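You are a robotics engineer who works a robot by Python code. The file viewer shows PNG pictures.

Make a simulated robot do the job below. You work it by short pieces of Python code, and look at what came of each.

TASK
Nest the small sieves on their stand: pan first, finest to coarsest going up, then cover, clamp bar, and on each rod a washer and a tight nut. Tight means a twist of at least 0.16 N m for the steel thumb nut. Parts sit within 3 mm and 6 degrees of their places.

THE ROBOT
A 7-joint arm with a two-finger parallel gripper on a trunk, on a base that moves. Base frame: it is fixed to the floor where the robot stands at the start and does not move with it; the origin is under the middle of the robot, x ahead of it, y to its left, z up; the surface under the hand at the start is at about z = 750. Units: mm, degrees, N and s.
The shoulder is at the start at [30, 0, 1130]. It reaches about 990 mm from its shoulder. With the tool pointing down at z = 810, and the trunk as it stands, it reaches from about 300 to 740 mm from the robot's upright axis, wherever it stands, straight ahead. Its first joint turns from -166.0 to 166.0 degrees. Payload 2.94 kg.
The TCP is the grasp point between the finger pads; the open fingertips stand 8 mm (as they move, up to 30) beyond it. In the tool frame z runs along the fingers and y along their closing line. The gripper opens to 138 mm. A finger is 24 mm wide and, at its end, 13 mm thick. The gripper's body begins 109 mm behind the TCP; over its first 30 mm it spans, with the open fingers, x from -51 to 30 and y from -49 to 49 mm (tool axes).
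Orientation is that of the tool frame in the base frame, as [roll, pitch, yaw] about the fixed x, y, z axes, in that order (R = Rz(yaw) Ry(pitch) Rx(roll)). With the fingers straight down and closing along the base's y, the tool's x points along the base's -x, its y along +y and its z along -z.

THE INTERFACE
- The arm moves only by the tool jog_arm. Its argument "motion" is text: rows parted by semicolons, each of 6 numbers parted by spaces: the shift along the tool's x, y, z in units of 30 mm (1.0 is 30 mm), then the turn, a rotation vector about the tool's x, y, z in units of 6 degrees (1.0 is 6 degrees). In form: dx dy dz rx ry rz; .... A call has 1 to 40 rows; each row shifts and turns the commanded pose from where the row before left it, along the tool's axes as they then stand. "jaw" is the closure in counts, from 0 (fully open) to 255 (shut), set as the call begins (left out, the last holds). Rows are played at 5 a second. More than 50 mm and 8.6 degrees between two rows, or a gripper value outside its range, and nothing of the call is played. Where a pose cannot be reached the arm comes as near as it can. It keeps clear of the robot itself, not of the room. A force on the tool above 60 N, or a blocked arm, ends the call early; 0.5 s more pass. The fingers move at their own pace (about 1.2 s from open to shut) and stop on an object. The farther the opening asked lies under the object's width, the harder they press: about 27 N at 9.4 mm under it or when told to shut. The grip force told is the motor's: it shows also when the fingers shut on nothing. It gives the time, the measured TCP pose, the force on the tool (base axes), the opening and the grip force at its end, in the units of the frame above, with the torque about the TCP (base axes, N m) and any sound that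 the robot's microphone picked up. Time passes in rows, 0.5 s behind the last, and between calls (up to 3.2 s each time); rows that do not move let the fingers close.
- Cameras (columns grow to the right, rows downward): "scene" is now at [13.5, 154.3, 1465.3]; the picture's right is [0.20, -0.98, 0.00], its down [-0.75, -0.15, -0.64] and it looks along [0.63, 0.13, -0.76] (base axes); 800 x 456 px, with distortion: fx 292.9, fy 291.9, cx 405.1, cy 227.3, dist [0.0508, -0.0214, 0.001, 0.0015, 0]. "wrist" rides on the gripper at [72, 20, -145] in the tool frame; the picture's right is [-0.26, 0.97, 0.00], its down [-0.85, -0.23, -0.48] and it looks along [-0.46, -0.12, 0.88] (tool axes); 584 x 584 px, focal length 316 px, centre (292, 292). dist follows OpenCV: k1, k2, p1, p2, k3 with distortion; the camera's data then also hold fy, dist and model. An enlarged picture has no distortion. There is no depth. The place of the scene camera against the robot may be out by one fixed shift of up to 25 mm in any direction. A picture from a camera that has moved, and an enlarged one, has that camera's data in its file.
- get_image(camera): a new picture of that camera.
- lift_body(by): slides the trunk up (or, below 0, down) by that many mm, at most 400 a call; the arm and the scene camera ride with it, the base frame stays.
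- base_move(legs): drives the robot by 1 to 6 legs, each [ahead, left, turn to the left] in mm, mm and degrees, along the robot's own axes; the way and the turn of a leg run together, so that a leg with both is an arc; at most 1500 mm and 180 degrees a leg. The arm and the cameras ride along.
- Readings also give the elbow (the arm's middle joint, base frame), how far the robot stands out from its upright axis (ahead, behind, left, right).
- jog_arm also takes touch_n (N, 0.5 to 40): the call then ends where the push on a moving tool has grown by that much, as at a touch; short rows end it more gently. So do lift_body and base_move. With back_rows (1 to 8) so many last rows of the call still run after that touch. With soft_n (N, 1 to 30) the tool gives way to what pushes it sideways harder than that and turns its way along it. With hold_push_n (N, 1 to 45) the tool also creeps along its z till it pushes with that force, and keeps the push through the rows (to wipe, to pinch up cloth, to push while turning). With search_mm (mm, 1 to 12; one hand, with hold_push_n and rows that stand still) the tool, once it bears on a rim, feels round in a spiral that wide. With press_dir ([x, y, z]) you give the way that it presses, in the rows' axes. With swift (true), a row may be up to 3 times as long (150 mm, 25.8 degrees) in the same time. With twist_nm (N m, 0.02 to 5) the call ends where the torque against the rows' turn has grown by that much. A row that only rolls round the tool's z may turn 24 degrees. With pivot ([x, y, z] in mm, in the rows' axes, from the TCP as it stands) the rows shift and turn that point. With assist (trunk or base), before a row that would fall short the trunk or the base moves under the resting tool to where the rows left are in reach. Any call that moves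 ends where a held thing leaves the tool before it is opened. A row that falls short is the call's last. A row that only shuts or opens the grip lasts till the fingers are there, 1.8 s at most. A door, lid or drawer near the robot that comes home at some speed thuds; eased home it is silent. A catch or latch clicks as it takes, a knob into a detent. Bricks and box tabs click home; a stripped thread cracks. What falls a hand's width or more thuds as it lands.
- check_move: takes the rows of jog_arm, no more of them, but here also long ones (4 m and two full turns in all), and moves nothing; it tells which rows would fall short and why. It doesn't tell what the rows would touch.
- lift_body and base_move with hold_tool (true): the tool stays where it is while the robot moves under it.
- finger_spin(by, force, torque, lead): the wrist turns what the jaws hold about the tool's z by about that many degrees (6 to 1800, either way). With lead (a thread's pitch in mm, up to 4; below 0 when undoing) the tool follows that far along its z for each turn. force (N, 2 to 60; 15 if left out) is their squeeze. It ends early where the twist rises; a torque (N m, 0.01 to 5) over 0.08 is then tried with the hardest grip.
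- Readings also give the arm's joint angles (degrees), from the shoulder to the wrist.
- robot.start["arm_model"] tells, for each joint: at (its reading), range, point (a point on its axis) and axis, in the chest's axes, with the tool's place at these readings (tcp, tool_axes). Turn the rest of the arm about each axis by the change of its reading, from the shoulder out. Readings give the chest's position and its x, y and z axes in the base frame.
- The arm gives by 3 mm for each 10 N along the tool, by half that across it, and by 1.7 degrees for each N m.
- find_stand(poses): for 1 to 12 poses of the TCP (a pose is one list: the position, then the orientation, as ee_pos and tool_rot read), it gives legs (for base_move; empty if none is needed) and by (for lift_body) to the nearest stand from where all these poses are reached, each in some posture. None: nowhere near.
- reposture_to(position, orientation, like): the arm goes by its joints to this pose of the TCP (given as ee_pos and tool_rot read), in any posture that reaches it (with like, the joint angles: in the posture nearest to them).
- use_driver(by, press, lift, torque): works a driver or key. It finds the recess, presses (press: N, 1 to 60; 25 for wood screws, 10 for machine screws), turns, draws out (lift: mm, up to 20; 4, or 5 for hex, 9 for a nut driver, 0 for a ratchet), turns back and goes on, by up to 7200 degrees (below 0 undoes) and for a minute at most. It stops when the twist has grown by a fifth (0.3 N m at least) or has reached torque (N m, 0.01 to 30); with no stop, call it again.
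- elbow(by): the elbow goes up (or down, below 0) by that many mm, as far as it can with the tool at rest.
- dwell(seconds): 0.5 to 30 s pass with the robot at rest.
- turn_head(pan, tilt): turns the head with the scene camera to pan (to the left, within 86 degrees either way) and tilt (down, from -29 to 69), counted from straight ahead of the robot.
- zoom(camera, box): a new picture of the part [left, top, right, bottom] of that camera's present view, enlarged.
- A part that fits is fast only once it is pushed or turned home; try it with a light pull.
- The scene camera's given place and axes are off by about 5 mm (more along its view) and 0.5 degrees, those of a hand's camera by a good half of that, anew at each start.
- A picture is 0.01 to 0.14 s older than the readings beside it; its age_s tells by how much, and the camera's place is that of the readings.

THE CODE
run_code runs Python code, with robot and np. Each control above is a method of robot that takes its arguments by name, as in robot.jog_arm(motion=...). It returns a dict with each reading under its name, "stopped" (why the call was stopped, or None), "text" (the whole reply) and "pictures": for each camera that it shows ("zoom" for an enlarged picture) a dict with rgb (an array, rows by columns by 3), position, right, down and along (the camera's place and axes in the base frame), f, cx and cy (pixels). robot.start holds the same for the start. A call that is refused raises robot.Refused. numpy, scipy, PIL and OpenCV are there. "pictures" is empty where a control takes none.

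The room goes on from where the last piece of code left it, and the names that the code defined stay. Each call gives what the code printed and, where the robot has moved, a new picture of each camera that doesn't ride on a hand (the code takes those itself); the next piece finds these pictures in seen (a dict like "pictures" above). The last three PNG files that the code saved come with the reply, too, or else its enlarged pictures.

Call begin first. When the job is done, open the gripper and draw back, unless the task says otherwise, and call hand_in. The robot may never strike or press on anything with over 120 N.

Request:
begin()

```text
The code runs in /workdir/runs/start0.
t: 0.0
ee_pos: [359.9, 238.8, 1054.7]
tool_rot: [-180.0, 0.0, 179.9]
ft_force: [-0.6, 0.9, -0.4]
torque: [-0.01, 0.0, 0.03]
gripper_width: 138.0
grip_force: 0.1
joint angles: [-29.4, 9.3, 7.1, 112.2, -1.3, 58.6, 37.1]
elbow: [106.2, 49.6, 1480.1]
trunk travel left (down, up): [-350.0, 104.0]
robot x, y, heading: [-0.8, -1.3, 0.2]
stands out: [412.0, 283.0, 332.0, 283.0]
chest position: [-0.8, 0.3, 1129.2]
chest axes: [[1.0, 0.0, 0.0], [0.0, 1.0, 0.0], [0.0, 0.0, 1.0]]
head pan, tilt: [11.6, 49.9]
at 0 s; pictures: scene
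```

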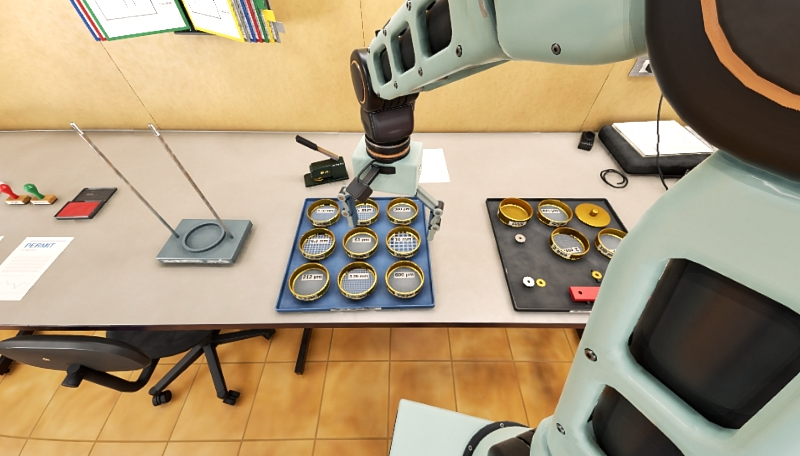

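```python
import json
print({k:v for k,v in robot.start.items() if k not in('pictures',)})
from PIL import Image
def save(p,name):
    Image.fromarray(p['rgb']).save(name)
r=robot.get_image(camera='wrist'); print(r['text']); p=r['pictures']['wrist']; save(p,'w.png')
print({k:v for k,v in p.items() if k!='rgb'})
r=robot.zoom(camera='scene',box=[270,180,450,320]); save(r['pictures']['zoom'],'z1.png'); print(r['text'], r['pictures']['zoom']['rgb'].shape)
r=robot.zoom(camera='scene',box=[470,180,650,320]); save(r['pictures']['zoom'],'z2.png')
```

```text
{'stopped': None, 'text': 't: 0.0\nee_pos: [359.9, 238.8, 1054.7]\ntool_rot: [-180.0, 0.0, 179.9]\nft_force: [-0.6, 0.9, -0.4]\ntorque: [-0.01, 0.0, 0.03]\ngripper_width: 138.0\ngrip_force: 0.1\njoint angles: [-29.4, 9.3, 7.1, 112.2, -1.3, 58.6, 37.1]\nelbow: [106.2, 49.6, 1480.1]\ntrunk travel left (down, up): [-350.0, 104.0]\nrobot x, y, heading: [-0.8, -1.3, 0.2]\nstands out: [412.0, 283.0, 332.0, 283.0]\nchest position: [-0.8, 0.3, 1129.2]\nchest axes: [[1.0, 0.0, 0.0], [0.0, 1.0, 0.0], [0.0, 0.0, 1.0]]\nhead pan, tilt: [11.6, 49.9]', 't': 0.0, 'ee_pos': [359.9, 238.8, 1054.7], 'tool_rot': [-180.0, 0.0, 179.9], 'ft_force': [-0.6, 0.9, -0.4], 'torque': [-0.01, 0.0, 0.03], 'gripper_width': 138.0, 'grip_force': 0.1, 'joint angles': [-29.4, 9.3, 7.1, 112.2, -1.3, 58.6, 37.1], 'elbow': [106.2, 49.6, 1480.1], 'trunk travel left (down, up)': [-350.0, 104.0], 'robot x, y, heading': [-0.8, -1.3, 0.2], 'stands out': [412.0, 283.0, 332.0, 283.0], 'chest position': [-0.8, 0.3, 1129.2], 'chest axes': [[1.0, 0.0, 0.0], [0.0, 1.0, 0.0], [0.0, 0.0, 1.0]], 'head pan, tilt': [11.6, 49.9], 'arm_model': {'at': [-29.38, 9.26, 7.15, 112.24, -1.31, 58.57, 37.11], 'range': [[-164.0, 164.0], [-84.0, 118.0], [-147.0, 147.0], [2.0, 147.0], [-164.0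, 164.0], [-115.0, 115.0], [-172.0, 172.0]], 'point': [[30.0, 0.0, -140.0], [30.0, 0.0, 0.0], [45.2, 8.5, 106.6], [107.6, 48.6, 349.8], [198.5, 116.4, 320.6], [360.4, 239.0, 196.5], [360.4, 239.0, 126.5]], 'axis': [[0.0, 0.0, -1.0], [-0.4906, 0.8714, 0.0], [0.1403, 0.079, 0.987], [-0.5937, 0.8044, 0.02], [0.6803, 0.5151, -0.5213], [-0.6034, 0.7974, 0.0004], [-0.0001, 0.0005, -1.0]], 'slides': [False, False, False, False, False, False, False], 'tcp': [360.4, 239.1, -75.5], 'tool_axes': [[-1.0, -0.0002, 0.0001], [-0.0002, 1.0, 0.0005], [-0.0001, 0.0005, -1.0]]}}
taken
{'position': array([ 287.8,  258.4, 1198.3]), 'right': array([2.622e-01, 9.650e-01, 1.000e-04]), 'down': array([ 0.8485, -0.2306,  0.4763]), 'along': array([ 0.4596, -0.1248, -0.8793]), 'f': 316.1, 'cx': 292.0, 'cy': 292.0, 'age_s': 0.017}
3.25 times; it has an f, cx and cy of its own (454, 800, 3)
at 0 s; pictures: w.png, z1.png, z2.png
```

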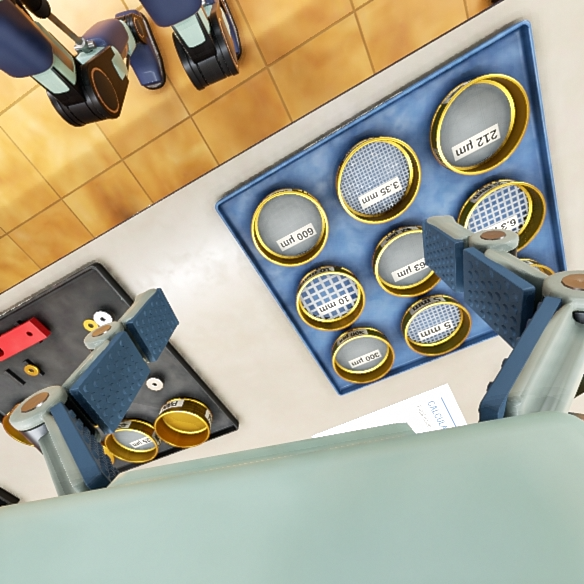

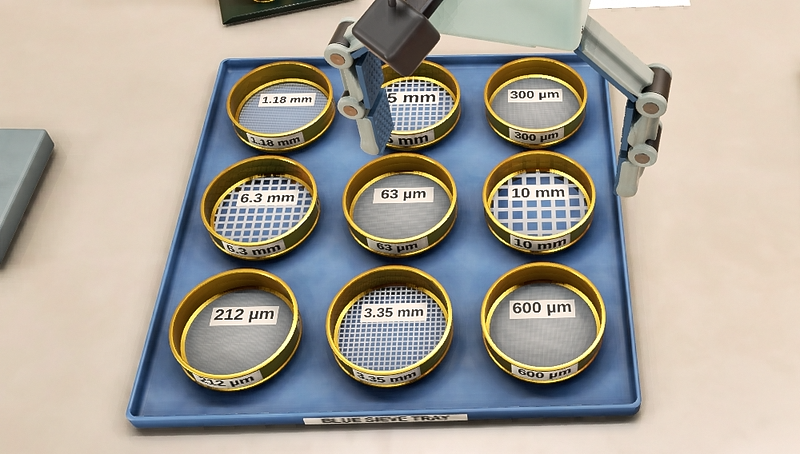

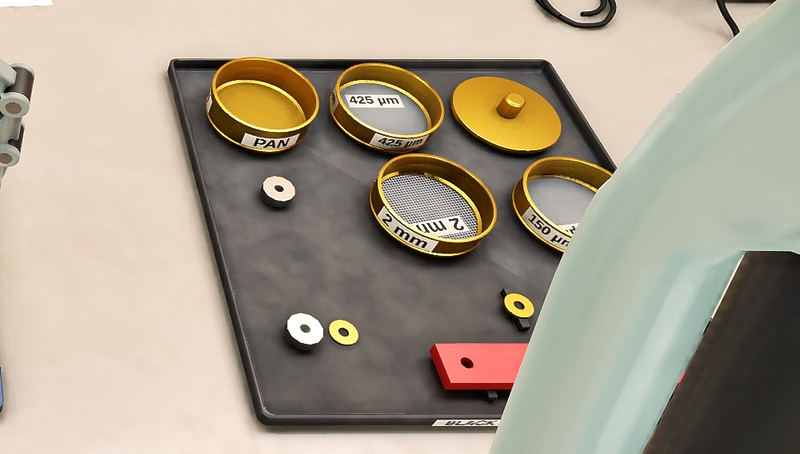

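```python
r=robot.zoom(camera='scene',box=[50,110,270,280]); save(r['pictures']['zoom'],'z1.png')
r=robot.zoom(camera='scene',box=[380,120,500,200]); save(r['pictures']['zoom'],'z2.png')
r=robot.zoom(camera='scene',box=[0,170,130,310]); save(r['pictures']['zoom'],'z3.png')
print({k:v for k,v in r['pictures']['zoom'].items() if k!='rgb'})
print({k:v for k,v in robot.start['pictures']['scene'].items() if k!='rgb'})
```

```text
{'position': array([  13.5,  154.3, 1465.3]), 'right': array([ 0.2015, -0.9795,  0.    ]), 'down': array([-0.7489, -0.1541, -0.6445]), 'along': array([ 0.6313,  0.1299, -0.7646]), 'f': 961.8, 'cx': 1368.5, 'cy': 187.7, 'age_s': 0.034}
{'position': array([  13.5,  154.3, 1465.3]), 'right': array([ 0.2015, -0.9795,  0.    ]), 'down': array([-0.7489, -0.1541, -0.6445]), 'along': array([ 0.6313,  0.1299, -0.7646]), 'f': 292.9, 'cx': 405.1, 'cy': 227.3, 'fy': 291.9, 'dist': array([ 0.0508, -0.0214,  0.001 ,  0.0015,  0.    ]), 'model': 'radial', 'age_s': 0.034}
at 0 s; pictures: z1.png, z2.png, z3.png
```

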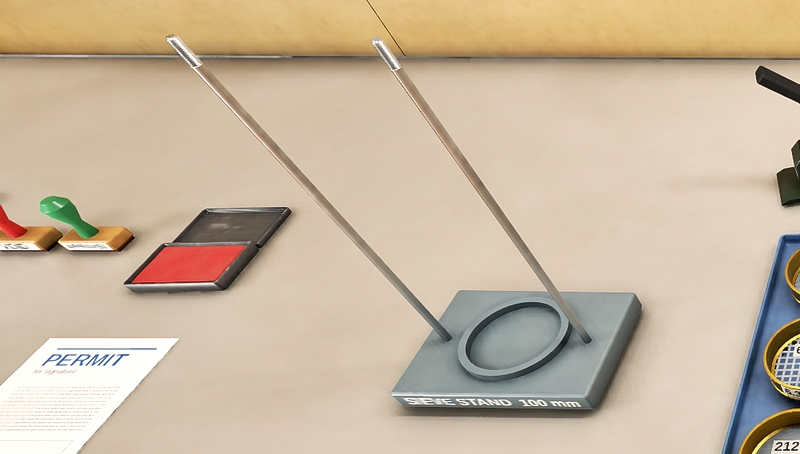

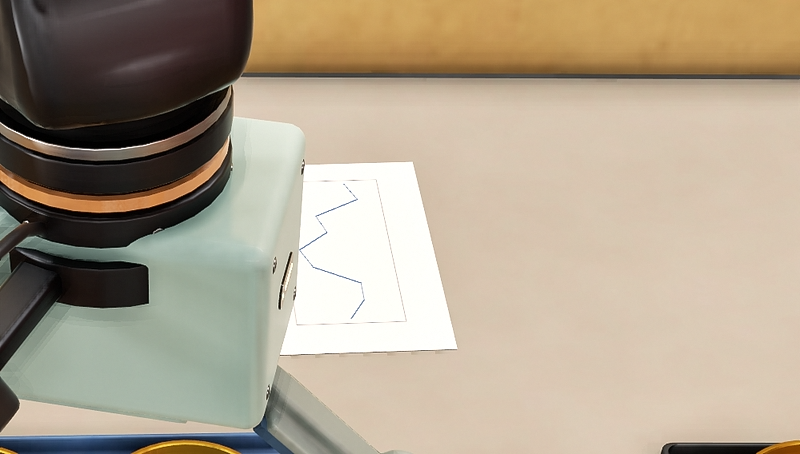

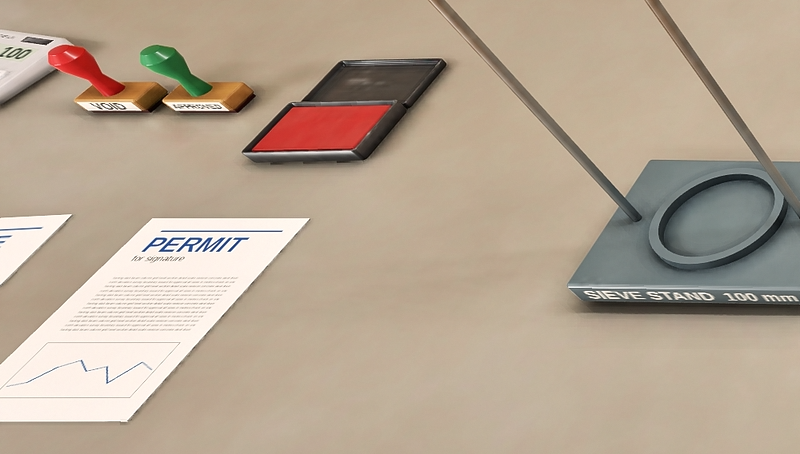

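```python
import cv2
from scipy.spatial.transform import Rotation as Rot
np.set_printoptions(precision=1,suppress=True,linewidth=150)
def RM(rpy): return Rot.from_euler('xyz',rpy,degrees=True).as_matrix()
def ray(p,uv):
    uv=np.atleast_2d(np.array(uv,float))
    if 'dist' in p:
        K=np.array([[p['f'],0,p['cx']],[0,p.get('fy',p['f']),p['cy']],[0,0,1]])
        n=cv2.undistortPoints(uv.reshape(-1,1,2),K,np.array(p['dist'],float)).reshape(-1,2)
    else:
        n=(uv-[p['cx'],p['cy']])/p['f']
    d=n[:,:1]*p['right']+n[:,1:]*p['down']+p['along']
    return d
def onz(p,uv,z):
    d=ray(p,uv); t=(z-p['position'][2])/d[:,2]
    o=p['position']+d*t[:,None]
    return o[0] if np.ndim(uv)==1 else o
def proj(p,X):
    one=np.ndim(X)==1
    X=np.atleast_2d(np.array(X,float))-p['position']
    c=np.stack([X@p['right'],X@p['down'],X@p['along']],1)
    if 'dist' in p:
        K=np.array([[p['f'],0,p['cx']],[0,p.get('fy',p['f']),p['cy']],[0,0,1]])
        o=cv2.projectPoints(c,np.zeros(3),np.zeros(3),K,np.array(p['dist'],float))[0].reshape(-1,2)
    else:
        o=c[:,:2]/c[:,2:]*p['f']+[p['cx'],p['cy']]
    return o[0] if one else o
def tri(ps,uvs):
    A=np.zeros((3,3));b=np.zeros(3)
    for p,uv in zip(ps,uvs):
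        d=ray(p,uv)[0];d/=np.linalg.norm(d);M=np.eye(3)-np.outer(d,d);A+=M;b+=M@p['position']
    return np.linalg.solve(A,b)
s0=robot.start['pictures']['scene']
for n,uv,z in [('stand',(204,236),775),('s212',(309,280),780),('s212L',(289,282),780),('s212R',(329,278),780),('s3.35',(357,280),780),('s600',(404,279),780),('s1.18',(324,210),780),('s300',(402,209),780),('pan',(515,209),780),('panL',(498,209),780),('panR',(533,209),780),('2mm',(569,242),780),('edge',(300,324),750),('edge2',(560,323),750),('chair',(70,350),850),('wall',(300,131),750)]:
    print(n,onz(s0,uv,z))
r=robot.turn_head(pan=-35,tilt=45); print(r['text']); save(r['pictures']['scene'],'a.png') if r['pictures'] else None
r=robot.get_image(camera='scene'); save(r['pictures']['scene'],'a.png')
r=robot.turn_head(pan=55,tilt=45)
r=robot.get_image(camera='scene'); save(r['pictures']['scene'],'b.png'); sL=r['pictures']['scene']
```

```text
stand [430.8 848.4 775. ]
s212 [349.3 482.8 780. ]
s212L [333.5 531.5 780. ]
s212R [365.3 433.4 780. ]
s3.35 [374.2 358.7 780. ]
s600 [402.1 237.3 780. ]
s1.18 [598.3 540.6 780. ]
s300 [653.3 296.2 780. ]
pan [725.8 -58.5 780. ]
panL [715.1  -5.8 780. ]
panR [ 737.1 -114.   780. ]
2mm [ 620.5 -204.6  780. ]
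edge [243.9 467.8 750. ]
edge2 [ 377.8 -160.6  750. ]
chair [ 73.8 849.3 850. ]
wall [1052.9  837.7  750. ]
t: 1.5
ee_pos: [359.9, 238.8, 1054.7]
tool_rot: [-180.0, 0.0, 179.9]
ft_force: [0.6, -0.7, 0.5]
torque: [-0.03, 0.02, 0.01]
gripper_width: 138.0
grip_force: 0.0
joint angles: [-29.4, 9.3, 7.1, 112.2, -1.3, 58.6, 37.1]
elbow: [106.2, 49.6, 1480.1]
trunk travel left (down, up): [-350.0, 104.0]
robot x, y, heading: [-0.8, -1.3, 0.2]
stands out: [412.0, 283.0, 332.0, 283.0]
chest position: [-0.8, 0.3, 1129.2]
chest axes: [[1.0, 0.0, 0.0], [0.0, 1.0, 0.0], [0.0, 0.0, 1.0]]
head pan, tilt: [-34.9, 45.0]
at 4 s; pictures: scene, a.png, b.png
```

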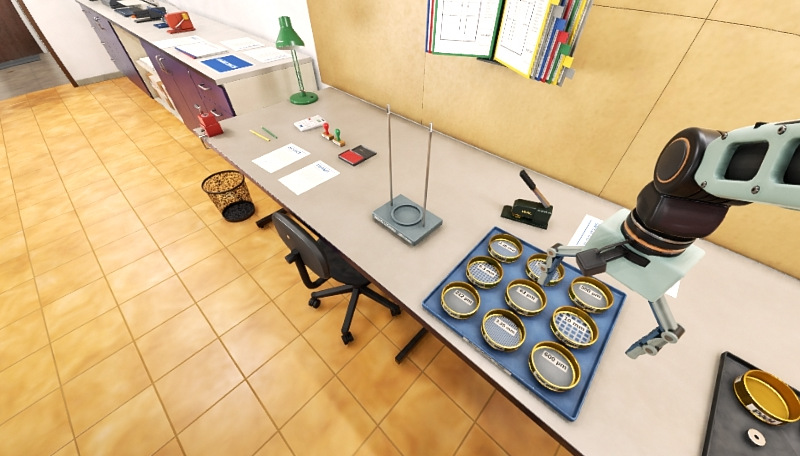

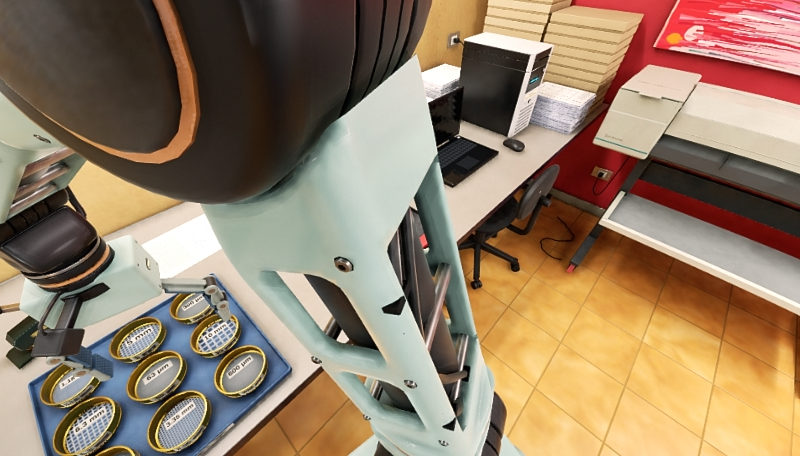

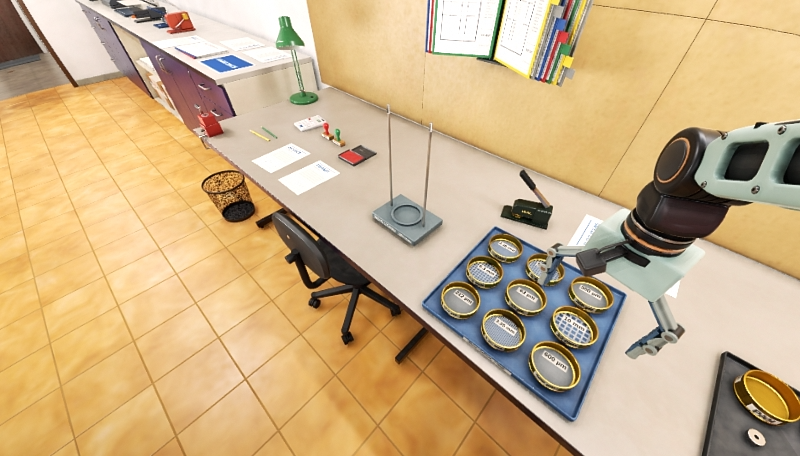

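```python
r=robot.zoom(camera='scene',box=[340,90,480,260]); save(r['pictures']['zoom'],'z1.png'); zL=r['pictures']['zoom']
r=robot.zoom(camera='scene',box=[240,190,460,370]); save(r['pictures']['zoom'],'z2.png'); zC=r['pictures']['zoom']
r=robot.turn_head(pan=60,tilt=69)
r=robot.get_image(camera='scene'); save(r['pictures']['scene'],'b.png'); sD=r['pictures']['scene']
TH=np.radians(12.0); nU=np.array([np.cos(TH),np.sin(TH),0]); nV=np.array([-np.sin(TH),np.cos(TH),0])
def uvz(X): X=np.array(X); return np.array([X@nU,X@nV,X[2]])
def xyz(u,v,z): return u*nU+v*nV+np.array([0,0,z])
for n,a,b in [('rodLtop',(72,124),(388.5,105)),('rodRtop',(151,124),(431,123)),('rodLbase',(177,237),(392,210)),('rodRbase',(231,237),(424,226)),('wheel1',(231,398),(347,338)),('wheel2',(160,398),(314,302))]:
    X=tri([s0,sL],[a,b]); print(n,X,uvz(X))
for n,a,z in [('rodLbase',(177,237),775),('rodRbase',(231,237),775),('wheel1',(231,398),25),('wheel2',(160,398),25),('wheel3',(265,337),25),('deskfoot',(300,372),20)]:
    print(n,uvz(onz(s0,a,z)))
```

```text
rodLtop [ 405.7  904.8 1143.2] [ 585.   800.6 1143.2]
rodRtop [ 453.4  776.7 1129.7] [ 605.   665.4 1129.7]
rodLbase [321.8 763.3 911.7] [473.5 679.8 911.7]
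rodRbase [408.9 724.1 822.3] [550.5 623.3 822.3]
wheel1 [113.2 889.7  99.6] [295.7 846.7  99.6]
wheel2 [  56.7 1121.1  162.2] [ 288.6 1084.8  162.2]
rodLbase [594.8 816.4 775. ]
rodRbase [593.2 660.5 775. ]
wheel1 [315.  886.2  25. ]
wheel2 [ 320.  1185.2   25. ]
wheel3 [569.  822.3  25. ]
deskfoot [412.2 619.8  20. ]
at 5 s; pictures: scene, z1.png, z2.png, b.png
```

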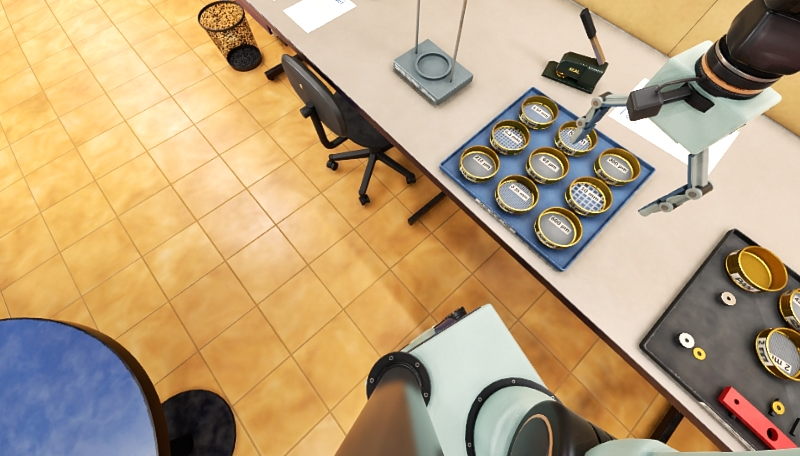

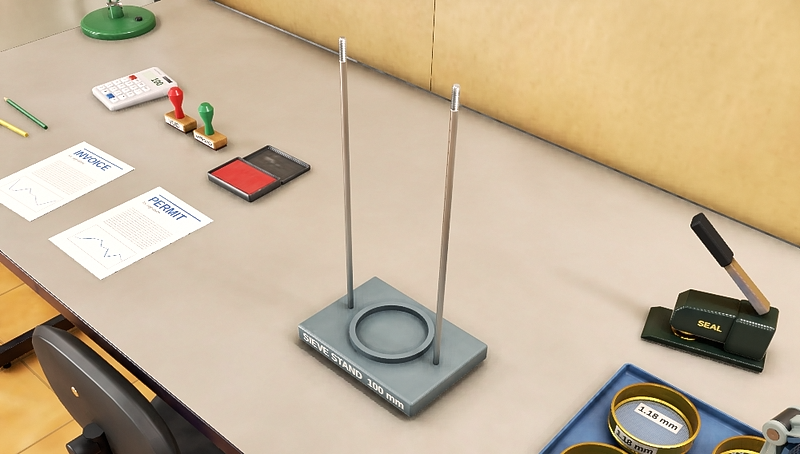

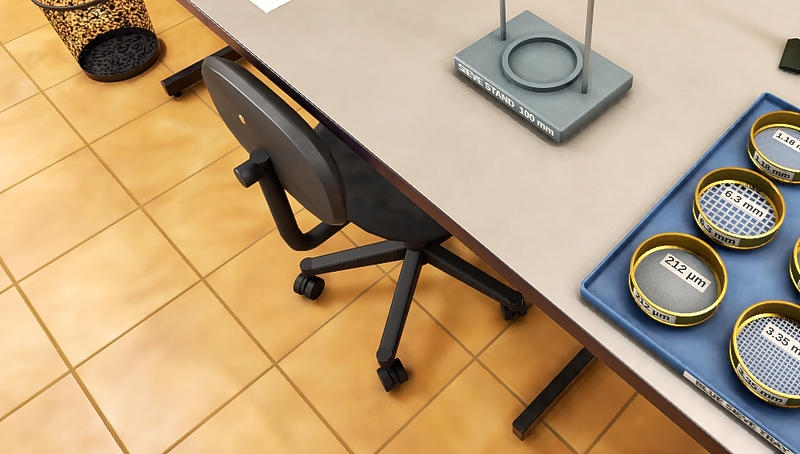

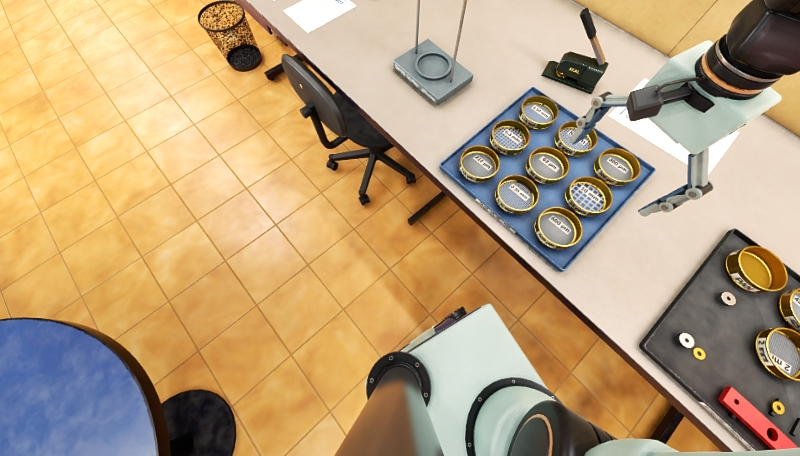

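```python
r=robot.turn_head(pan=86,tilt=60)
r=robot.get_image(camera='scene'); save(r['pictures']['scene'],'b.png'); sE=r['pictures']['scene']
print({k:v for k,v in sE.items() if k!='rgb'})
print('base',uvz(onz(sD,(190,428),10)),uvz(onz(sD,(235,430),10)))
for z in (750,900,1000,1100):
    print(z,[uvz(onz(sD,a,z)) for a in [(10,318),(100,335),(150,400),(160,450)]])
for z in (700,800,850,900):
    print('chair',z,[uvz(onz(zC,a,z)) for a in [(205,60),(340,215),(245,175)]])
print(uvz(onz(zC,(393,378),25)),uvz(onz(zC,(308,290),25)),uvz(onz(zC,(520,435),20)))
```

```text
{'position': array([ -74.2,  215.9, 1449.7]), 'right': array([ 1. , -0.1,  0. ]), 'down': array([-0.1, -0.9, -0.5]), 'along': array([ 0. ,  0.5, -0.9]), 'f': 292.9, 'cx': 405.1, 'cy': 227.3, 'fy': 291.9, 'dist': array([ 0.1, -0. ,  0. ,  0. ,  0. ]), 'model': 'radial', 'age_s': 0.028}
base [-862.2  548.2   10. ] [-732.4  419.7   10. ]
750 [array([-621.7,  826.2,  750. ]), array([-481.1,  653.9,  750. ]), array([-455.1,  464.6,  750. ]), array([-477.6,  372.5,  750. ])]
900 [array([-487.5,  689.3,  900. ]), array([-377.5,  554.6,  900. ]), array([-357.2,  406.5,  900. ]), array([-374.8,  334.5,  900. ])]
1000 [array([-398. ,  598.1, 1000. ]), array([-308.5,  488.3, 1000. ]), array([-291.9,  367.8, 1000. ]), array([-306.2,  309.2, 1000. ])]
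1100 [array([-308.5,  506.9, 1100. ]), array([-239.4,  422.1, 1100. ]), array([-226.6,  329.1, 1100. ]), array([-237.7,  283.8, 1100. ])]
chair 700 [array([ 296.1, 1171.4,  700. ]), array([262.3, 781.3, 700. ]), array([215.5, 926.3, 700. ])]
chair 800 [array([ 261. , 1048.2,  800. ]), array([231.5, 708.5, 800. ]), array([190.7, 834.8, 800. ])]
chair 850 [array([243.4, 986.5, 850. ]), array([216.1, 672.1, 850. ]), array([178.4, 789. , 850. ])]
chair 900 [array([225.8, 924.9, 900. ]), array([200.7, 635.7, 900. ]), array([166. , 743.2, 900. ])]
[303.2 872.   25. ] [ 302.4 1161.1   25. ] [397.5 611.7  20. ]
at 6 s; pictures: scene, b.png
```

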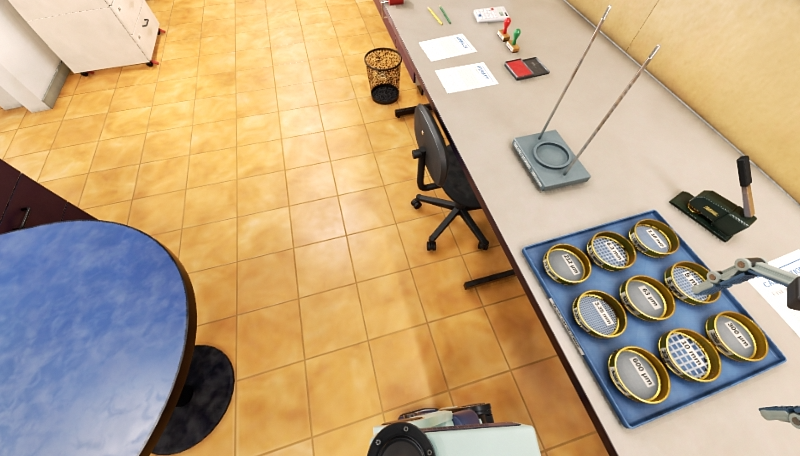

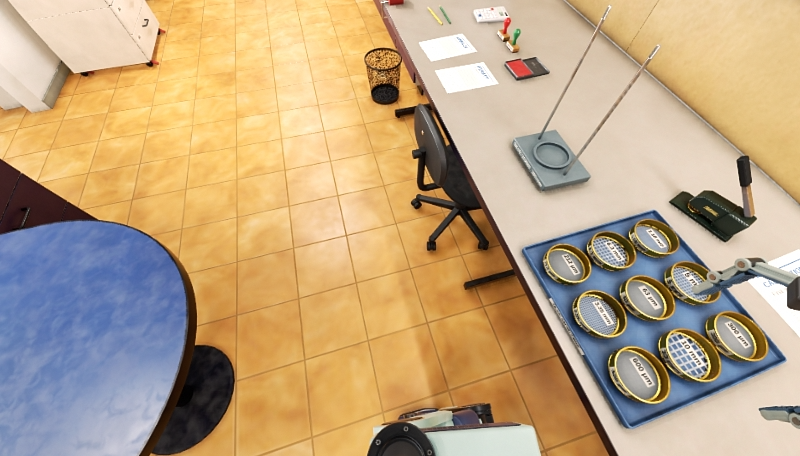

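```python
S={}
def upd(r):
    if 'ee_pos' in r:
        S['r']=r; S['p']=np.array(r['ee_pos'],float); S['R']=RM(r['tool_rot'])
    return r
def brief(r=None):
    r=r or S['r']
    R=RM(r['tool_rot'])
    F=np.array(r['ft_force']);T=np.array(r['torque'])
    print('t',r['t'],'uvz',uvz(r['ee_pos']),'rot',r['tool_rot'],'F',uvz(F),'T',np.round(uvz(T),2).tolist(),'w',r['gripper_width'],'g',r['grip_force'],'J',r['joint angles'],'STOP:' +str(r['stopped']) if r['stopped'] else '', extra(r))
KNOWN=('t:','ee_pos','tool_rot','ft_force','torque:','gripper_width','grip_force','joint angles','elbow:','trunk travel','robot x','stands out','chest ','head pan')
def extra(r): return ' | '.join(l for l in r['text'].split('\n') if not l.startswith(KNOWN))
def base_to(u,v,head=12.0,**kw):
    x,y,h=S['r']['robot x, y, heading']
    T=xyz(u,v,0); d=T[:2]-[x,y]; hr=np.radians(h)
    a=d[0]*np.cos(hr)+d[1]*np.sin(hr); l=-d[0]*np.sin(hr)+d[1]*np.cos(hr)
    legs=[]
    if np.hypot(a,l)>3: legs.append([float(a),float(l),0])
    if abs(head-h)>0.7: legs.append([0,0,float(head-h)])
    if not legs: return S['r']
    r=upd(robot.base_move(legs=legs,**kw)); x,y,h=r['robot x, y, heading']; print('base',uvz([x,y,0])[:2],h,r['stopped'],extra(r)); return r
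r=upd(robot.turn_head(pan=0,tilt=55))
r=base_to(0,-350); brief(); print(r['text'])
```

```text
base [  -0.4 -351.3] 11.4 None 
t 12.6 uvz [ 359.6 -113.8 1055.4] rot [-179.9, 0.0, -168.3] F [ 0.2 -0.1 -0.4] T [0.05, 0.02, 0.0] w 138.0 g 0.1 J [-29.4, 9.3, 7.1, 112.2, -1.4, 58.6, 37.2]  
t: 12.6
ee_pos: [375.4, -36.5, 1055.4]
tool_rot: [-179.9, 0.0, -168.3]
ft_force: [0.2, -0.1, -0.4]
torque: [0.04, 0.03, 0.0]
gripper_width: 138.0
grip_force: 0.1
joint angles: [-29.4, 9.3, 7.1, 112.2, -1.4, 58.6, 37.2]
elbow: [167.1, -272.2, 1482.9]
trunk travel left (down, up): [-350.0, 104.0]
robot x, y, heading: [72.6, -343.7, 11.4]
stands out: [412.0, 283.0, 332.0, 283.0]
chest position: [72.2, -343.5, 1130.4]
chest axes: [[0.9791, 0.2032, -0.0001], [-0.2032, 0.9791, 0.0001], [0.0001, 0.0, 1.0]]
head pan, tilt: [0.0, 54.9]
at 13 s; pictures: scene
```

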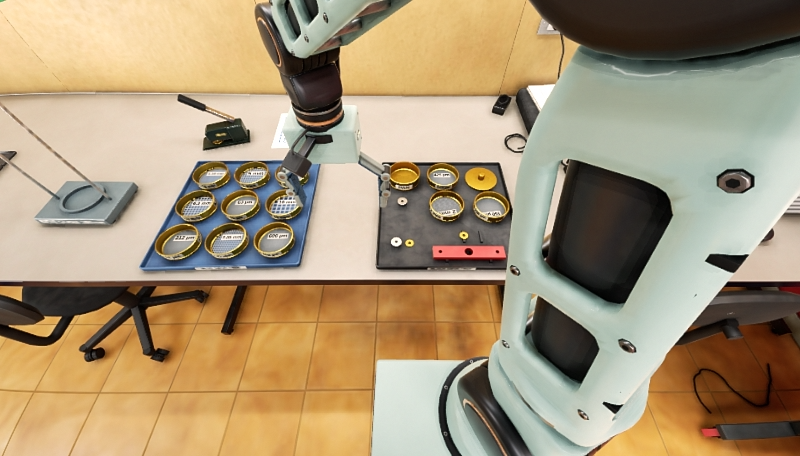

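```python
r=robot.zoom(camera='scene',box=[370,155,520,275]); save(r['pictures']['zoom'],'z1.png'); zB=r['pictures']['zoom']
r=robot.zoom(camera='scene',box=[380,215,510,275]); save(r['pictures']['zoom'],'z2.png'); zB2=r['pictures']['zoom']
r=robot.zoom(camera='scene',box=[240,60,420,220]); save(r['pictures']['zoom'],'z3.png'); zG=r['pictures']['zoom']
```

```text
at 13 s; pictures: z1.png, z2.png, z3.png
```

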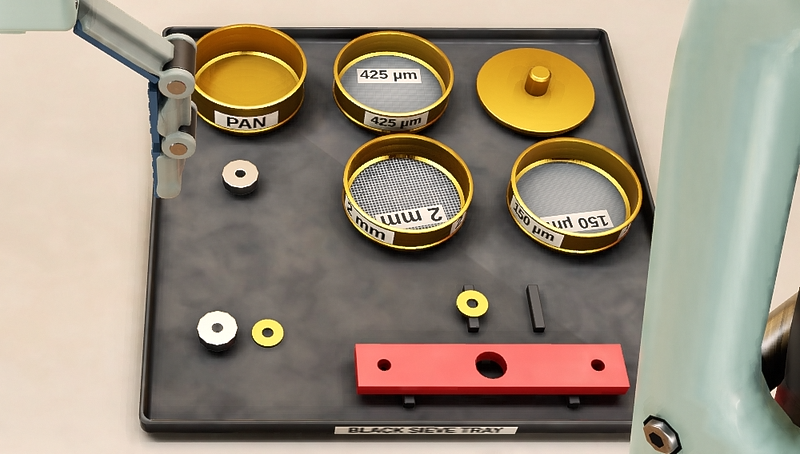

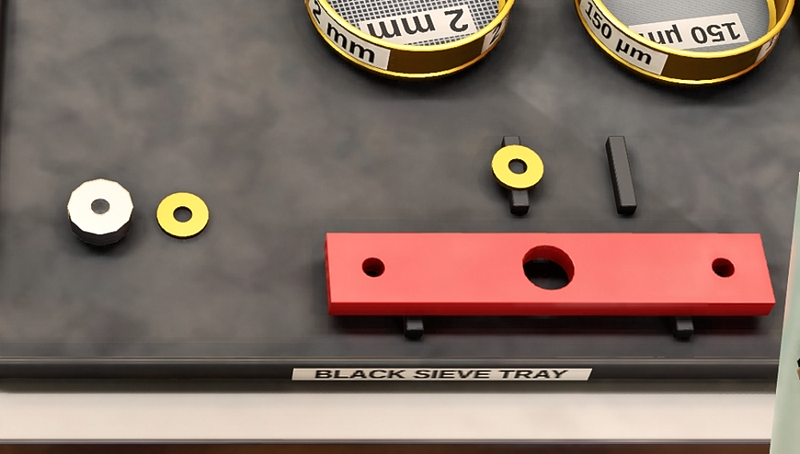

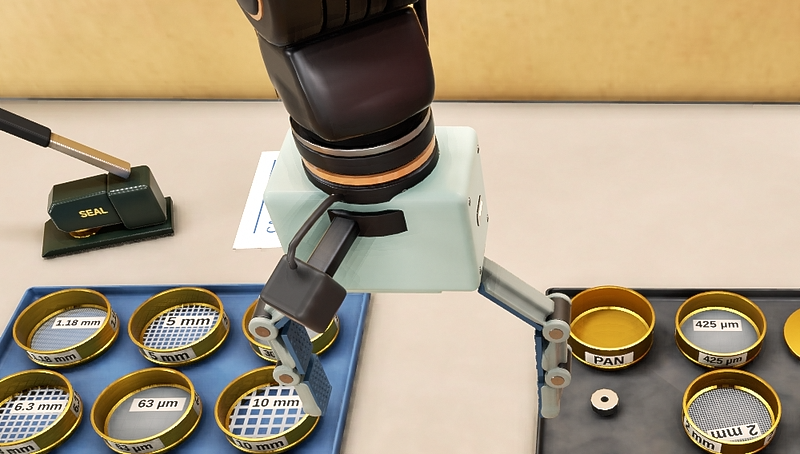

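```python
def Rd(psi,tx=0,ty=0):
    # fingers down; psi=0: tool x toward the robot (-u), y along +v
    R=RM([180,0,180+12+psi])
    return R@Rot.from_rotvec([tx,ty,0],degrees=True).as_matrix()
def rows_between(p0,R0,p1,R1,step=40,astep=7.5,ease=True):
    rv=Rot.from_matrix(R0.T@R1).as_rotvec(); ang=np.degrees(np.linalg.norm(rv)); d=np.linalg.norm(p1-p0)
    n=max(1,int(np.ceil(max(d/step,ang/astep))))
    w=[1.0]*n
    if ease and n>=2: w=[0.5]+[1.0]*(n-1)+[0.5] if n<5 else [0.33,0.67]+[1.0]*(n-2)+[0.67,0.33]
    w=np.array(w)/np.sum(w); rows=[];R=R0.copy()
    for f in w:
        dl=R.T@((p1-p0)*f); rows.append(list(dl/30)+list(np.degrees(rv*f)/6)); R=R@Rot.from_rotvec(rv*f).as_matrix()
    return rows
def fmt(rows): return '; '.join(' '.join('%.5f'%x for x in r) for r in rows)
ZERO=[0.0]*6
def jog(rows,**kw):
    return upd(robot.jog_arm(motion=fmt(rows),**kw))
def move(p=None,R=None,step=40,astep=7.5,still=0,show=True,**kw):
    p=S['p'] if p is None else np.array(p,float); R=S['R'] if R is None else R
    rows=rows_between(S['p'],S['R'],p,R,step,astep,ease='touch_n' not in kw)+[ZERO]*still
    while rows:
        r=jog(rows[:40],**kw); rows=rows[40:]
        if r['stopped']: break
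    e=uvz(S['p']-p); ea=np.degrees(Rot.from_matrix(S['R']@R.T).as_rotvec())
    if show: brief(r); print('   err',e,uvz(ea))
    return r
def check(p,R):
    rows=rows_between(S['p'],S['R'],np.array(p,float),R,150,25,ease=False)
    return robot.check_move(motion=fmt(rows))['text']
def wpic(name=None,box=None):
    if box is None: r=robot.get_image(camera='wrist'); p=r['pictures']['wrist']
    else: r=robot.zoom(camera='wrist',box=[int(b) for b in box]); p=r['pictures']['zoom']
    p['tp']=S['p'].copy(); p['tR']=S['R'].copy()
    if name: save(p,name)
    return p
print(check(xyz(520,-330,950),Rd(0)))
move(xyz(520,-330,950),Rd(0))
w1=wpic('w.png')
print(S['R'].T@(w1['position']-S['p']), (S['R'].T@np.stack([w1['right'],w1['down'],w1['along']],1)).round(4).tolist())
```

```text
every row is in reach
t 15.1 uvz [ 520.9 -331.   949.1] rot [179.9, -0.1, -168.2] F [-0.6  0.1  1. ] T [-0.02, 0.0, -0.03] w 138.0 g 0.1 J [-4.0, 29.5, -1.8, 101.8, 1.3, 48.8, 1.5]  joints allow a turn about the tool's z of: [220.0, -220.0]
   err [ 0.9 -1.  -0.9] [ 0.1  0.1 -0.2]
[  72.3   21.5 -143.3] [[-0.2627, -0.8478, -0.4606], [0.9649, -0.2313, -0.1244], [-0.0011, -0.4771, 0.8788]]
at 15 s; pictures: scene, w.png
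```

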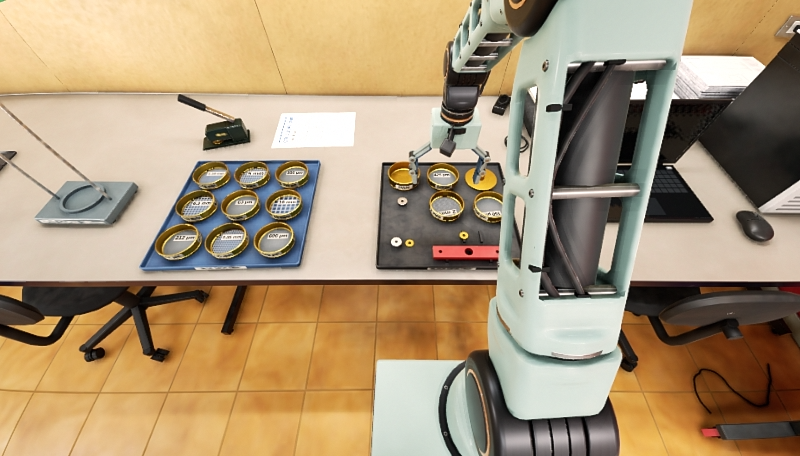

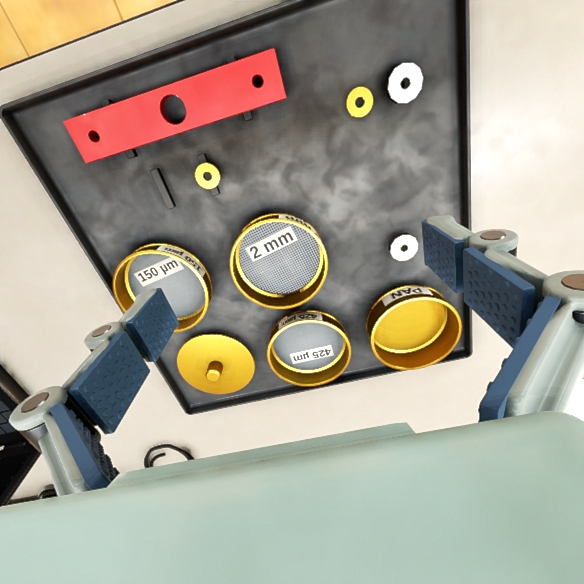

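```python
feat={'wA':onz(w1,(359.5,101.5),755),'wB':onz(w1,(207,175.5),763),'n1':onz(w1,(405,83),768),'n2':onz(w1,(404,248),768),'hL':onz(w1,(258,81),772),'hR':onz(w1,(94,136),772)}
for k,v in feat.items(): print(k,uvz(v))
def zoom_at(X,half=49,name=None,p=None):
    p=p or wpic()
    c=proj(p,X)
    l=int(np.clip(c[0]-half,0,584-2*half)); t=int(np.clip(c[1]-half,0,584-2*half))
    return wpic(name,[l,t,l+2*half,t+2*half])
CAL=[]
def calshot():
    p=wpic(); d={'full':p}
    for k,X in feat.items():
        c=proj(p,X)
        if 25<c[0]<559 and 25<c[1]<400: d[k]=zoom_at(X,p=p)
    CAL.append(d)
    print(list(d), S['R'].T@(p['position']-S['p']))
calshot()
for (u,v,z,psi) in [(480,-300,880,0),(470,-300,900,45),(470,-290,900,90),(460,-300,920,135)]:
    move(xyz(u,v,z),Rd(psi),still=2); calshot()
Image.fromarray(np.hstack([cv2.resize(c['full']['rgb'],(400,400)) for c in CAL[1:]])).save('a.png')
print(CAL[1]['wA']['rgb'].shape)
Image.fromarray(np.vstack([np.hstack([cv2.resize(c[k]['rgb'],(200,200)) if k in c else np.zeros((200,200,3),np.uint8) for k in feat]) for c in CAL])).save('b.png')
```

```text
wA [ 450.2 -244.9  755. ]
wB [ 472.2 -402.2  763. ]
n1 [ 447.  -207.3  768. ]
n2 [ 598.2 -223.7  768. ]
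hL [ 412.5 -328.6  772. ]
hR [ 412.5 -485.4  772. ]
['full', 'wA', 'wB', 'n1', 'n2', 'hL', 'hR'] [  72.3   21.5 -143.3]
t 16.3 uvz [ 481.8 -297.2  878.4] rot [179.9, 0.1, -167.7] F [-0.2  0.6  0.5] T [0.01, -0.03, -0.01] w 138.0 g 0.1 J [-7.9, 32.5, -1.2, 111.8, 1.2, 35.8, 5.4]  mean force: [-0.29, 0.07, -0.08] | joints allow a turn about the tool's z of: [220.0, -230.0]
   err [ 1.8  2.8 -1.6] [ 0.1 -0.1  0.3]
['full', 'wA', 'wB', 'n1', 'n2', 'hL', 'hR'] [  74.    18.6 -144.4]
t 18.4 uvz [ 467.5 -299.6  900.3] rot [-179.8, 0.2, -123.1] F [ 0.8 -0.4 -0.2] T [0.03, 0.0, 0.0] w 138.0 g 0.1 J [1.6, 28.8, 10.1, 114.2, -8.0, 37.4, -31.6]  mean force: [0.06, 0.15, -0.14] | joints allow a turn about the tool's z of: [260.0, -190.0]
   err [-2.5  0.4  0.3] [-0.  -0.3 -0.1]
['full', 'wA', 'wB', 'n1', 'n2', 'hL'] [  71.9   18.1 -144.8]
t 20.7 uvz [ 470.6 -290.2  900.1] rot [179.9, -0.2, -78.1] F [-0.3 -0.6 -0.2] T [-0.01, 0.03, -0.02] w 138.0 g 0.0 J [9.1, 30.6, 20.9, 113.1, -17.0, 39.4, -67.8]  mean force: [0.04, -0.16, 0.15] | joints allow a turn about the tool's z of: [310.0, -140.0]
   err [ 0.6 -0.2  0.1] [-0.2  0.1 -0.1]
['full', 'wA', 'wB', 'n1', 'n2', 'hL'] [  71.6   18.9 -145.4]
t 23.1 uvz [ 460.  -299.8  920.6] rot [179.8, 0.2, -32.7] F [-0.5  1.2  0.6] T [0.02, -0.02, -0.03] w 138.0 g 0.1 J [20.6, 29.2, 33.3, 114.9, -23.4, 42.6, -108.6]  mean force: [0.01, 0.03, -0.15] | joints allow a turn about the tool's z of: [350.0, -100.0]
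   err [0.  0.2 0.6] [-0.   0.3  0.3]
['full', 'wA', 'wB', 'n1', 'n2', 'hL'] [  72.5   19.  -144.1]
(584, 584, 3)
at 23 s; pictures: scene, a.png, b.png
```

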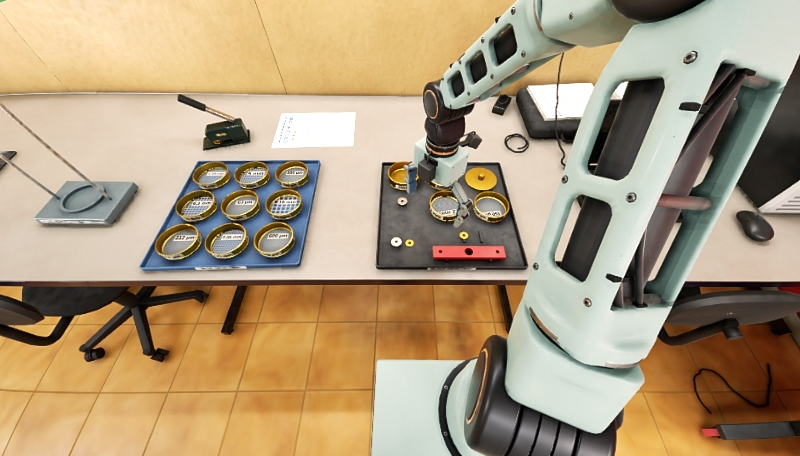

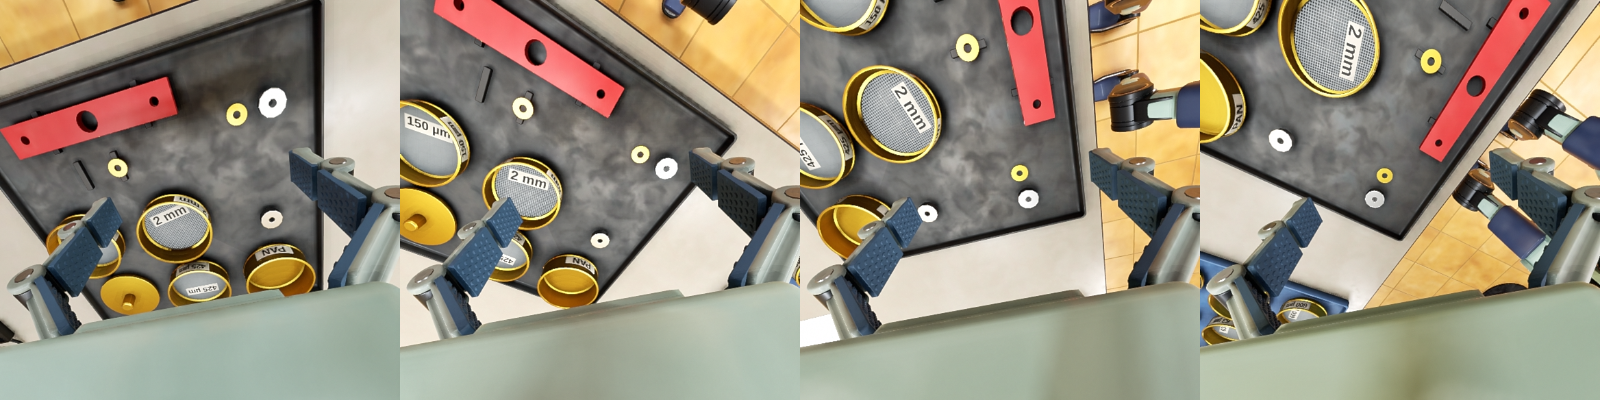

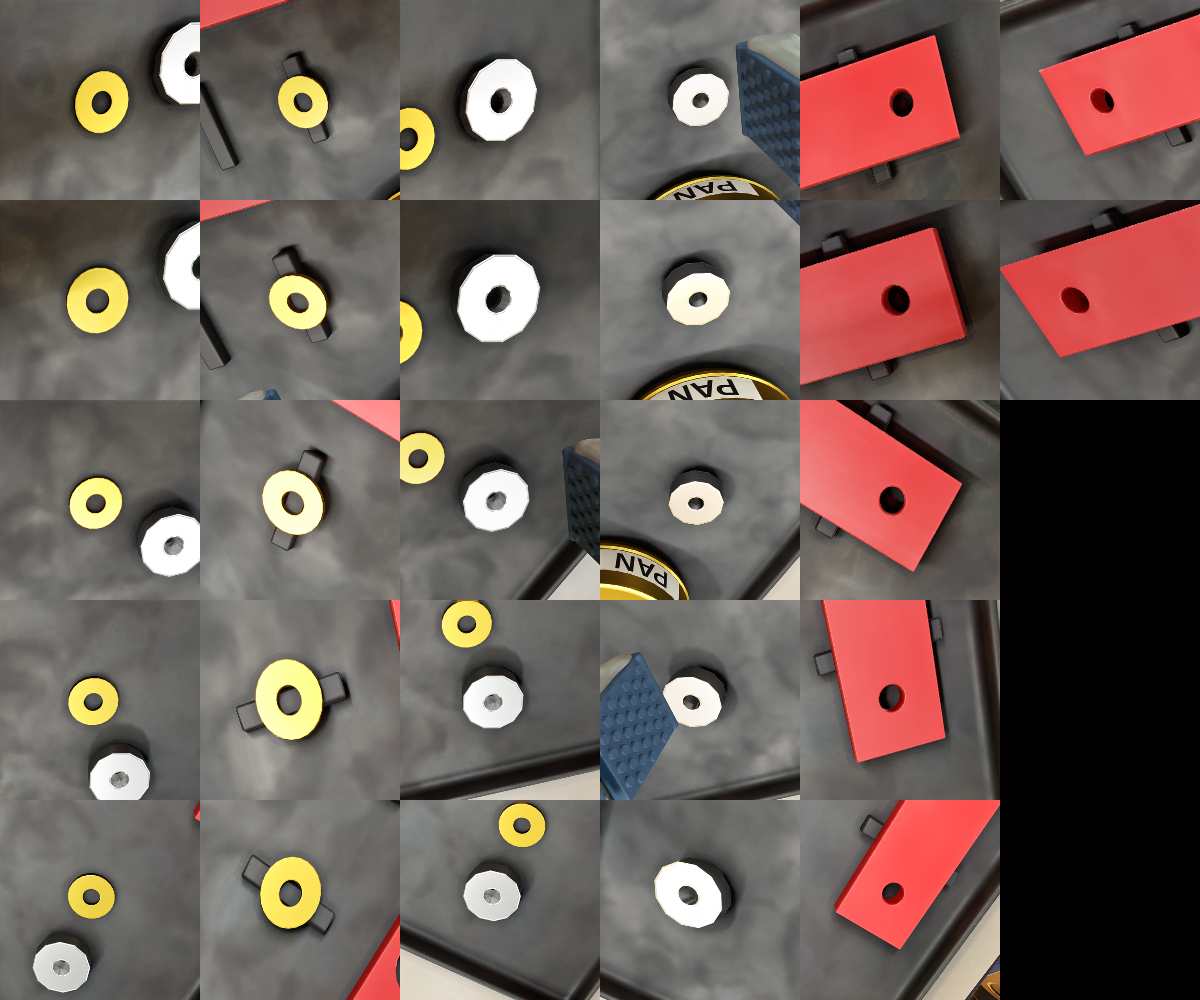

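```python
for (u,v,z,psi,tx,ty) in [(500,-330,980,60,0,0),(440,-300,860,10,0,0),(470,-300,900,-45,0,0),(470,-320,890,-90,0,0),(450,-320,930,-135,0,0),(470,-330,900,-60,0,20),(450,-300,900,0,0,-15),(470,-300,900,0,0,22)]:
    move(xyz(u,v,z),Rd(psi,tx,ty),still=2,show=False); print(S['r']['stopped'],uvz(S['p'])); calshot()
def blobring(p,kind):
    im=p['rgb'].astype(float)
    if kind[0]=='w': g=(im[...,0]+im[...,1])/2; thr=None
    elif kind[0]=='n': g=im.mean(2)
    g=cv2.GaussianBlur(g,(0,0),1)
    c=proj(p,feat[kind])
    yy,xx=np.mgrid[:g.shape[0],:g.shape[1]]
    near=np.hypot(xx-c[0],yy-c[1])<90
    hi=np.percentile(g[near],85); lo=np.percentile(g,30)
    m=(g>(hi*0.55+lo*0.45)).astype(np.uint8)
    cs,_=cv2.findContours(m,cv2.RETR_EXTERNAL,cv2.CHAIN_APPROX_NONE)
    cs=[k for k in cs if len(k)>100]
    if not cs: return None
    k=min(cs,key=lambda k:np.linalg.norm(k.reshape(-1,2).mean(0)-c))
    return k.reshape(-1,2).astype(float)
def circfit(P):
    A=np.c_[2*P[:,:2],np.ones(len(P))]; s=np.linalg.lstsq(A,(P[:,:2]**2).sum(1),rcond=None)[0]
    r=np.sqrt(s[2]+s[0]**2+s[1]**2); return s[:2],r,np.std(np.linalg.norm(P[:,:2]-s[:2],axis=1)-r)
OBS=[]
for i,c in enumerate(CAL):
    for k in ('wA','wB','n1','n2'):
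        if k in c:
            pts=blobring(c[k],k)
            if pts is None: continue
            cc,rr,sd=circfit(onz(c[k],pts+0.5,feat[k][2]))
            X=np.r_[cc,feat[k][2]]
            print(i,k,uvz(X),round(rr,2),round(sd,2))
            if sd<0.3 and np.linalg.norm(X-feat[k])<12: OBS.append((i,k,proj(c[k],X),rr))
```

```text
None [ 500.7 -331.7  979.9]
['full', 'wA', 'wB', 'n1', 'n2', 'hL'] [  71.7   19.5 -144. ]
None [ 439.6 -299.7  860.5]
['full', 'wA', 'wB', 'n1', 'n2', 'hL', 'hR'] [  73.1   18.8 -142.9]
None [ 470.3 -301.2  898.4]
['full', 'wA', 'wB', 'n1', 'n2', 'hL', 'hR'] [  72.2   20.2 -144.4]
None [ 470.1 -319.1  890.3]
['full', 'wA', 'wB', 'n1', 'n2', 'hL', 'hR'] [  71.8   19.1 -143.7]
None [ 449.4 -319.4  929.9]
['full', 'wA', 'wB', 'n1', 'hL', 'hR'] [  72.2   21.  -144.7]
None [ 469.9 -329.9  901. ]
['full', 'wA', 'wB', 'n1', 'n2', 'hL', 'hR'] [  70.9   19.4 -144.3]
None [ 450.9 -300.6  899.6]
['full', 'wA', 'wB', 'n1', 'n2', 'hL', 'hR'] [  72.5   19.2 -144.1]
None [ 470.1 -299.6  900.9]
['full', 'wA', 'wB', 'n1', 'n2', 'hL', 'hR'] [  71.7   19.5 -142.9]
0 wA [ 450.9 -244.7  755. ] 11.79 0.06
0 wB [ 473.  -402.1  763. ] 11.83 0.06
0 n1 [ 447.4 -206.9  768. ] 14.43 0.18
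0 n2 [ 598.6 -223.4  768. ] 14.56 0.16
1 wA [ 450.1 -246.2  755. ] 11.83 0.05
1 wB [ 472.3 -403.9  763. ] 11.86 0.05
1 n1 [ 446.5 -208.3  768. ] 14.5 0.17
1 n2 [ 597.5 -224.9  768. ] 14.58 0.16
2 wA [ 452.2 -246.7  755. ] 11.85 0.05
2 wB [ 474.7 -404.7  763. ] 11.96 0.05
2 n1 [ 448.5 -208.9  768. ] 14.48 0.16
2 n2 [ 600.4 -225.1  768. ] 14.65 0.17
3 wA [ 454.3 -245.6  755. ] 11.85 0.06
3 wB [ 476.3 -403.6  763. ] 11.9 0.05
3 n1 [ 450.7 -207.9  768. ] 14.48 0.18
3 n2 [ 602.2 -224.1  768. ] 14.31 0.7
4 wA [ 455.4 -244.8  755. ] 11.84 0.06
4 wB [ 477.5 -402.3  763. ] 11.81 0.05
4 n1 [ 452.1 -207.1  768. ] 14.55 0.16
4 n2 [ 603.6 -223.6  768. ] 14.63 0.16
5 wA [ 453.1 -246.9  755. ] 11.81 0.07
5 wB [ 475.1 -404.4  763. ] 11.83 0.06
5 n1 [ 449.6 -209.3  768. ] 14.46 0.17
5 n2 [ 601.2 -225.7  768. ] 14.61 0.17
6 wA [ 451.  -245.8  755. ] 11.85 0.05
6 wB [ 473.1 -403.5  763. ] 11.89 0.06
6 n1 [ 447.2 -209.9  768. ] 13.37 2.02
6 n2 [ 598.1 -224.7  768. ] 14.64 0.18
7 wA [ 450.7 -244.2  755. ] 11.8 0.05
7 wB [ 473.  -401.8  763. ] 11.8 0.06
7 n1 [ 447.2 -206.2  768. ] 14.35 0.18
7 n2 [ 598.  -221.2  768. ] 13.61 1.36
8 wA [ 451.8 -242.7  755. ] 11.84 0.05
8 wB [ 474.  -400.2  763. ] 11.81 0.06
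8 n1 [ 448.6 -204.7  768. ] 14.55 0.16
8 n2 [ 599.5 -221.4  768. ] 14.46 0.17
9 wA [ 455.  -243.1  755. ] 11.88 0.05
9 wB [ 477.1 -400.8  763. ] 11.83 0.06
9 n1 [ 451.8 -205.2  768. ] 14.6 0.16
10 wA [ 452.  -243.7  755. ] 11.88 0.05
10 wB [ 474.5 -402.1  763. ] 11.89 0.06
10 n1 [ 448.6 -205.7  768. ] 14.57 0.16
10 n2 [ 600.5 -222.2  768. ] 14.61 0.16
11 wA [ 450.8 -246.   755. ] 11.82 0.05
11 wB [ 472.9 -403.6  763. ] 11.88 0.06
11 n1 [ 447.1 -208.3  768. ] 14.51 0.15
11 n2 [ 597.6 -225.1  768. ] 14.61 0.18
12 wA [ 451.3 -245.6  755. ] 11.82 0.06
12 wB [ 473.5 -403.6  763. ] 11.88 0.06
12 n1 [ 447.8 -207.5  768. ] 14.45 0.19
12 n2 [ 599.3 -224.1  768. ] 14.62 0.16
at 44 s; pictures: scene, 127_zoom.png, 128_zoom.png, 129_zoom.png
```

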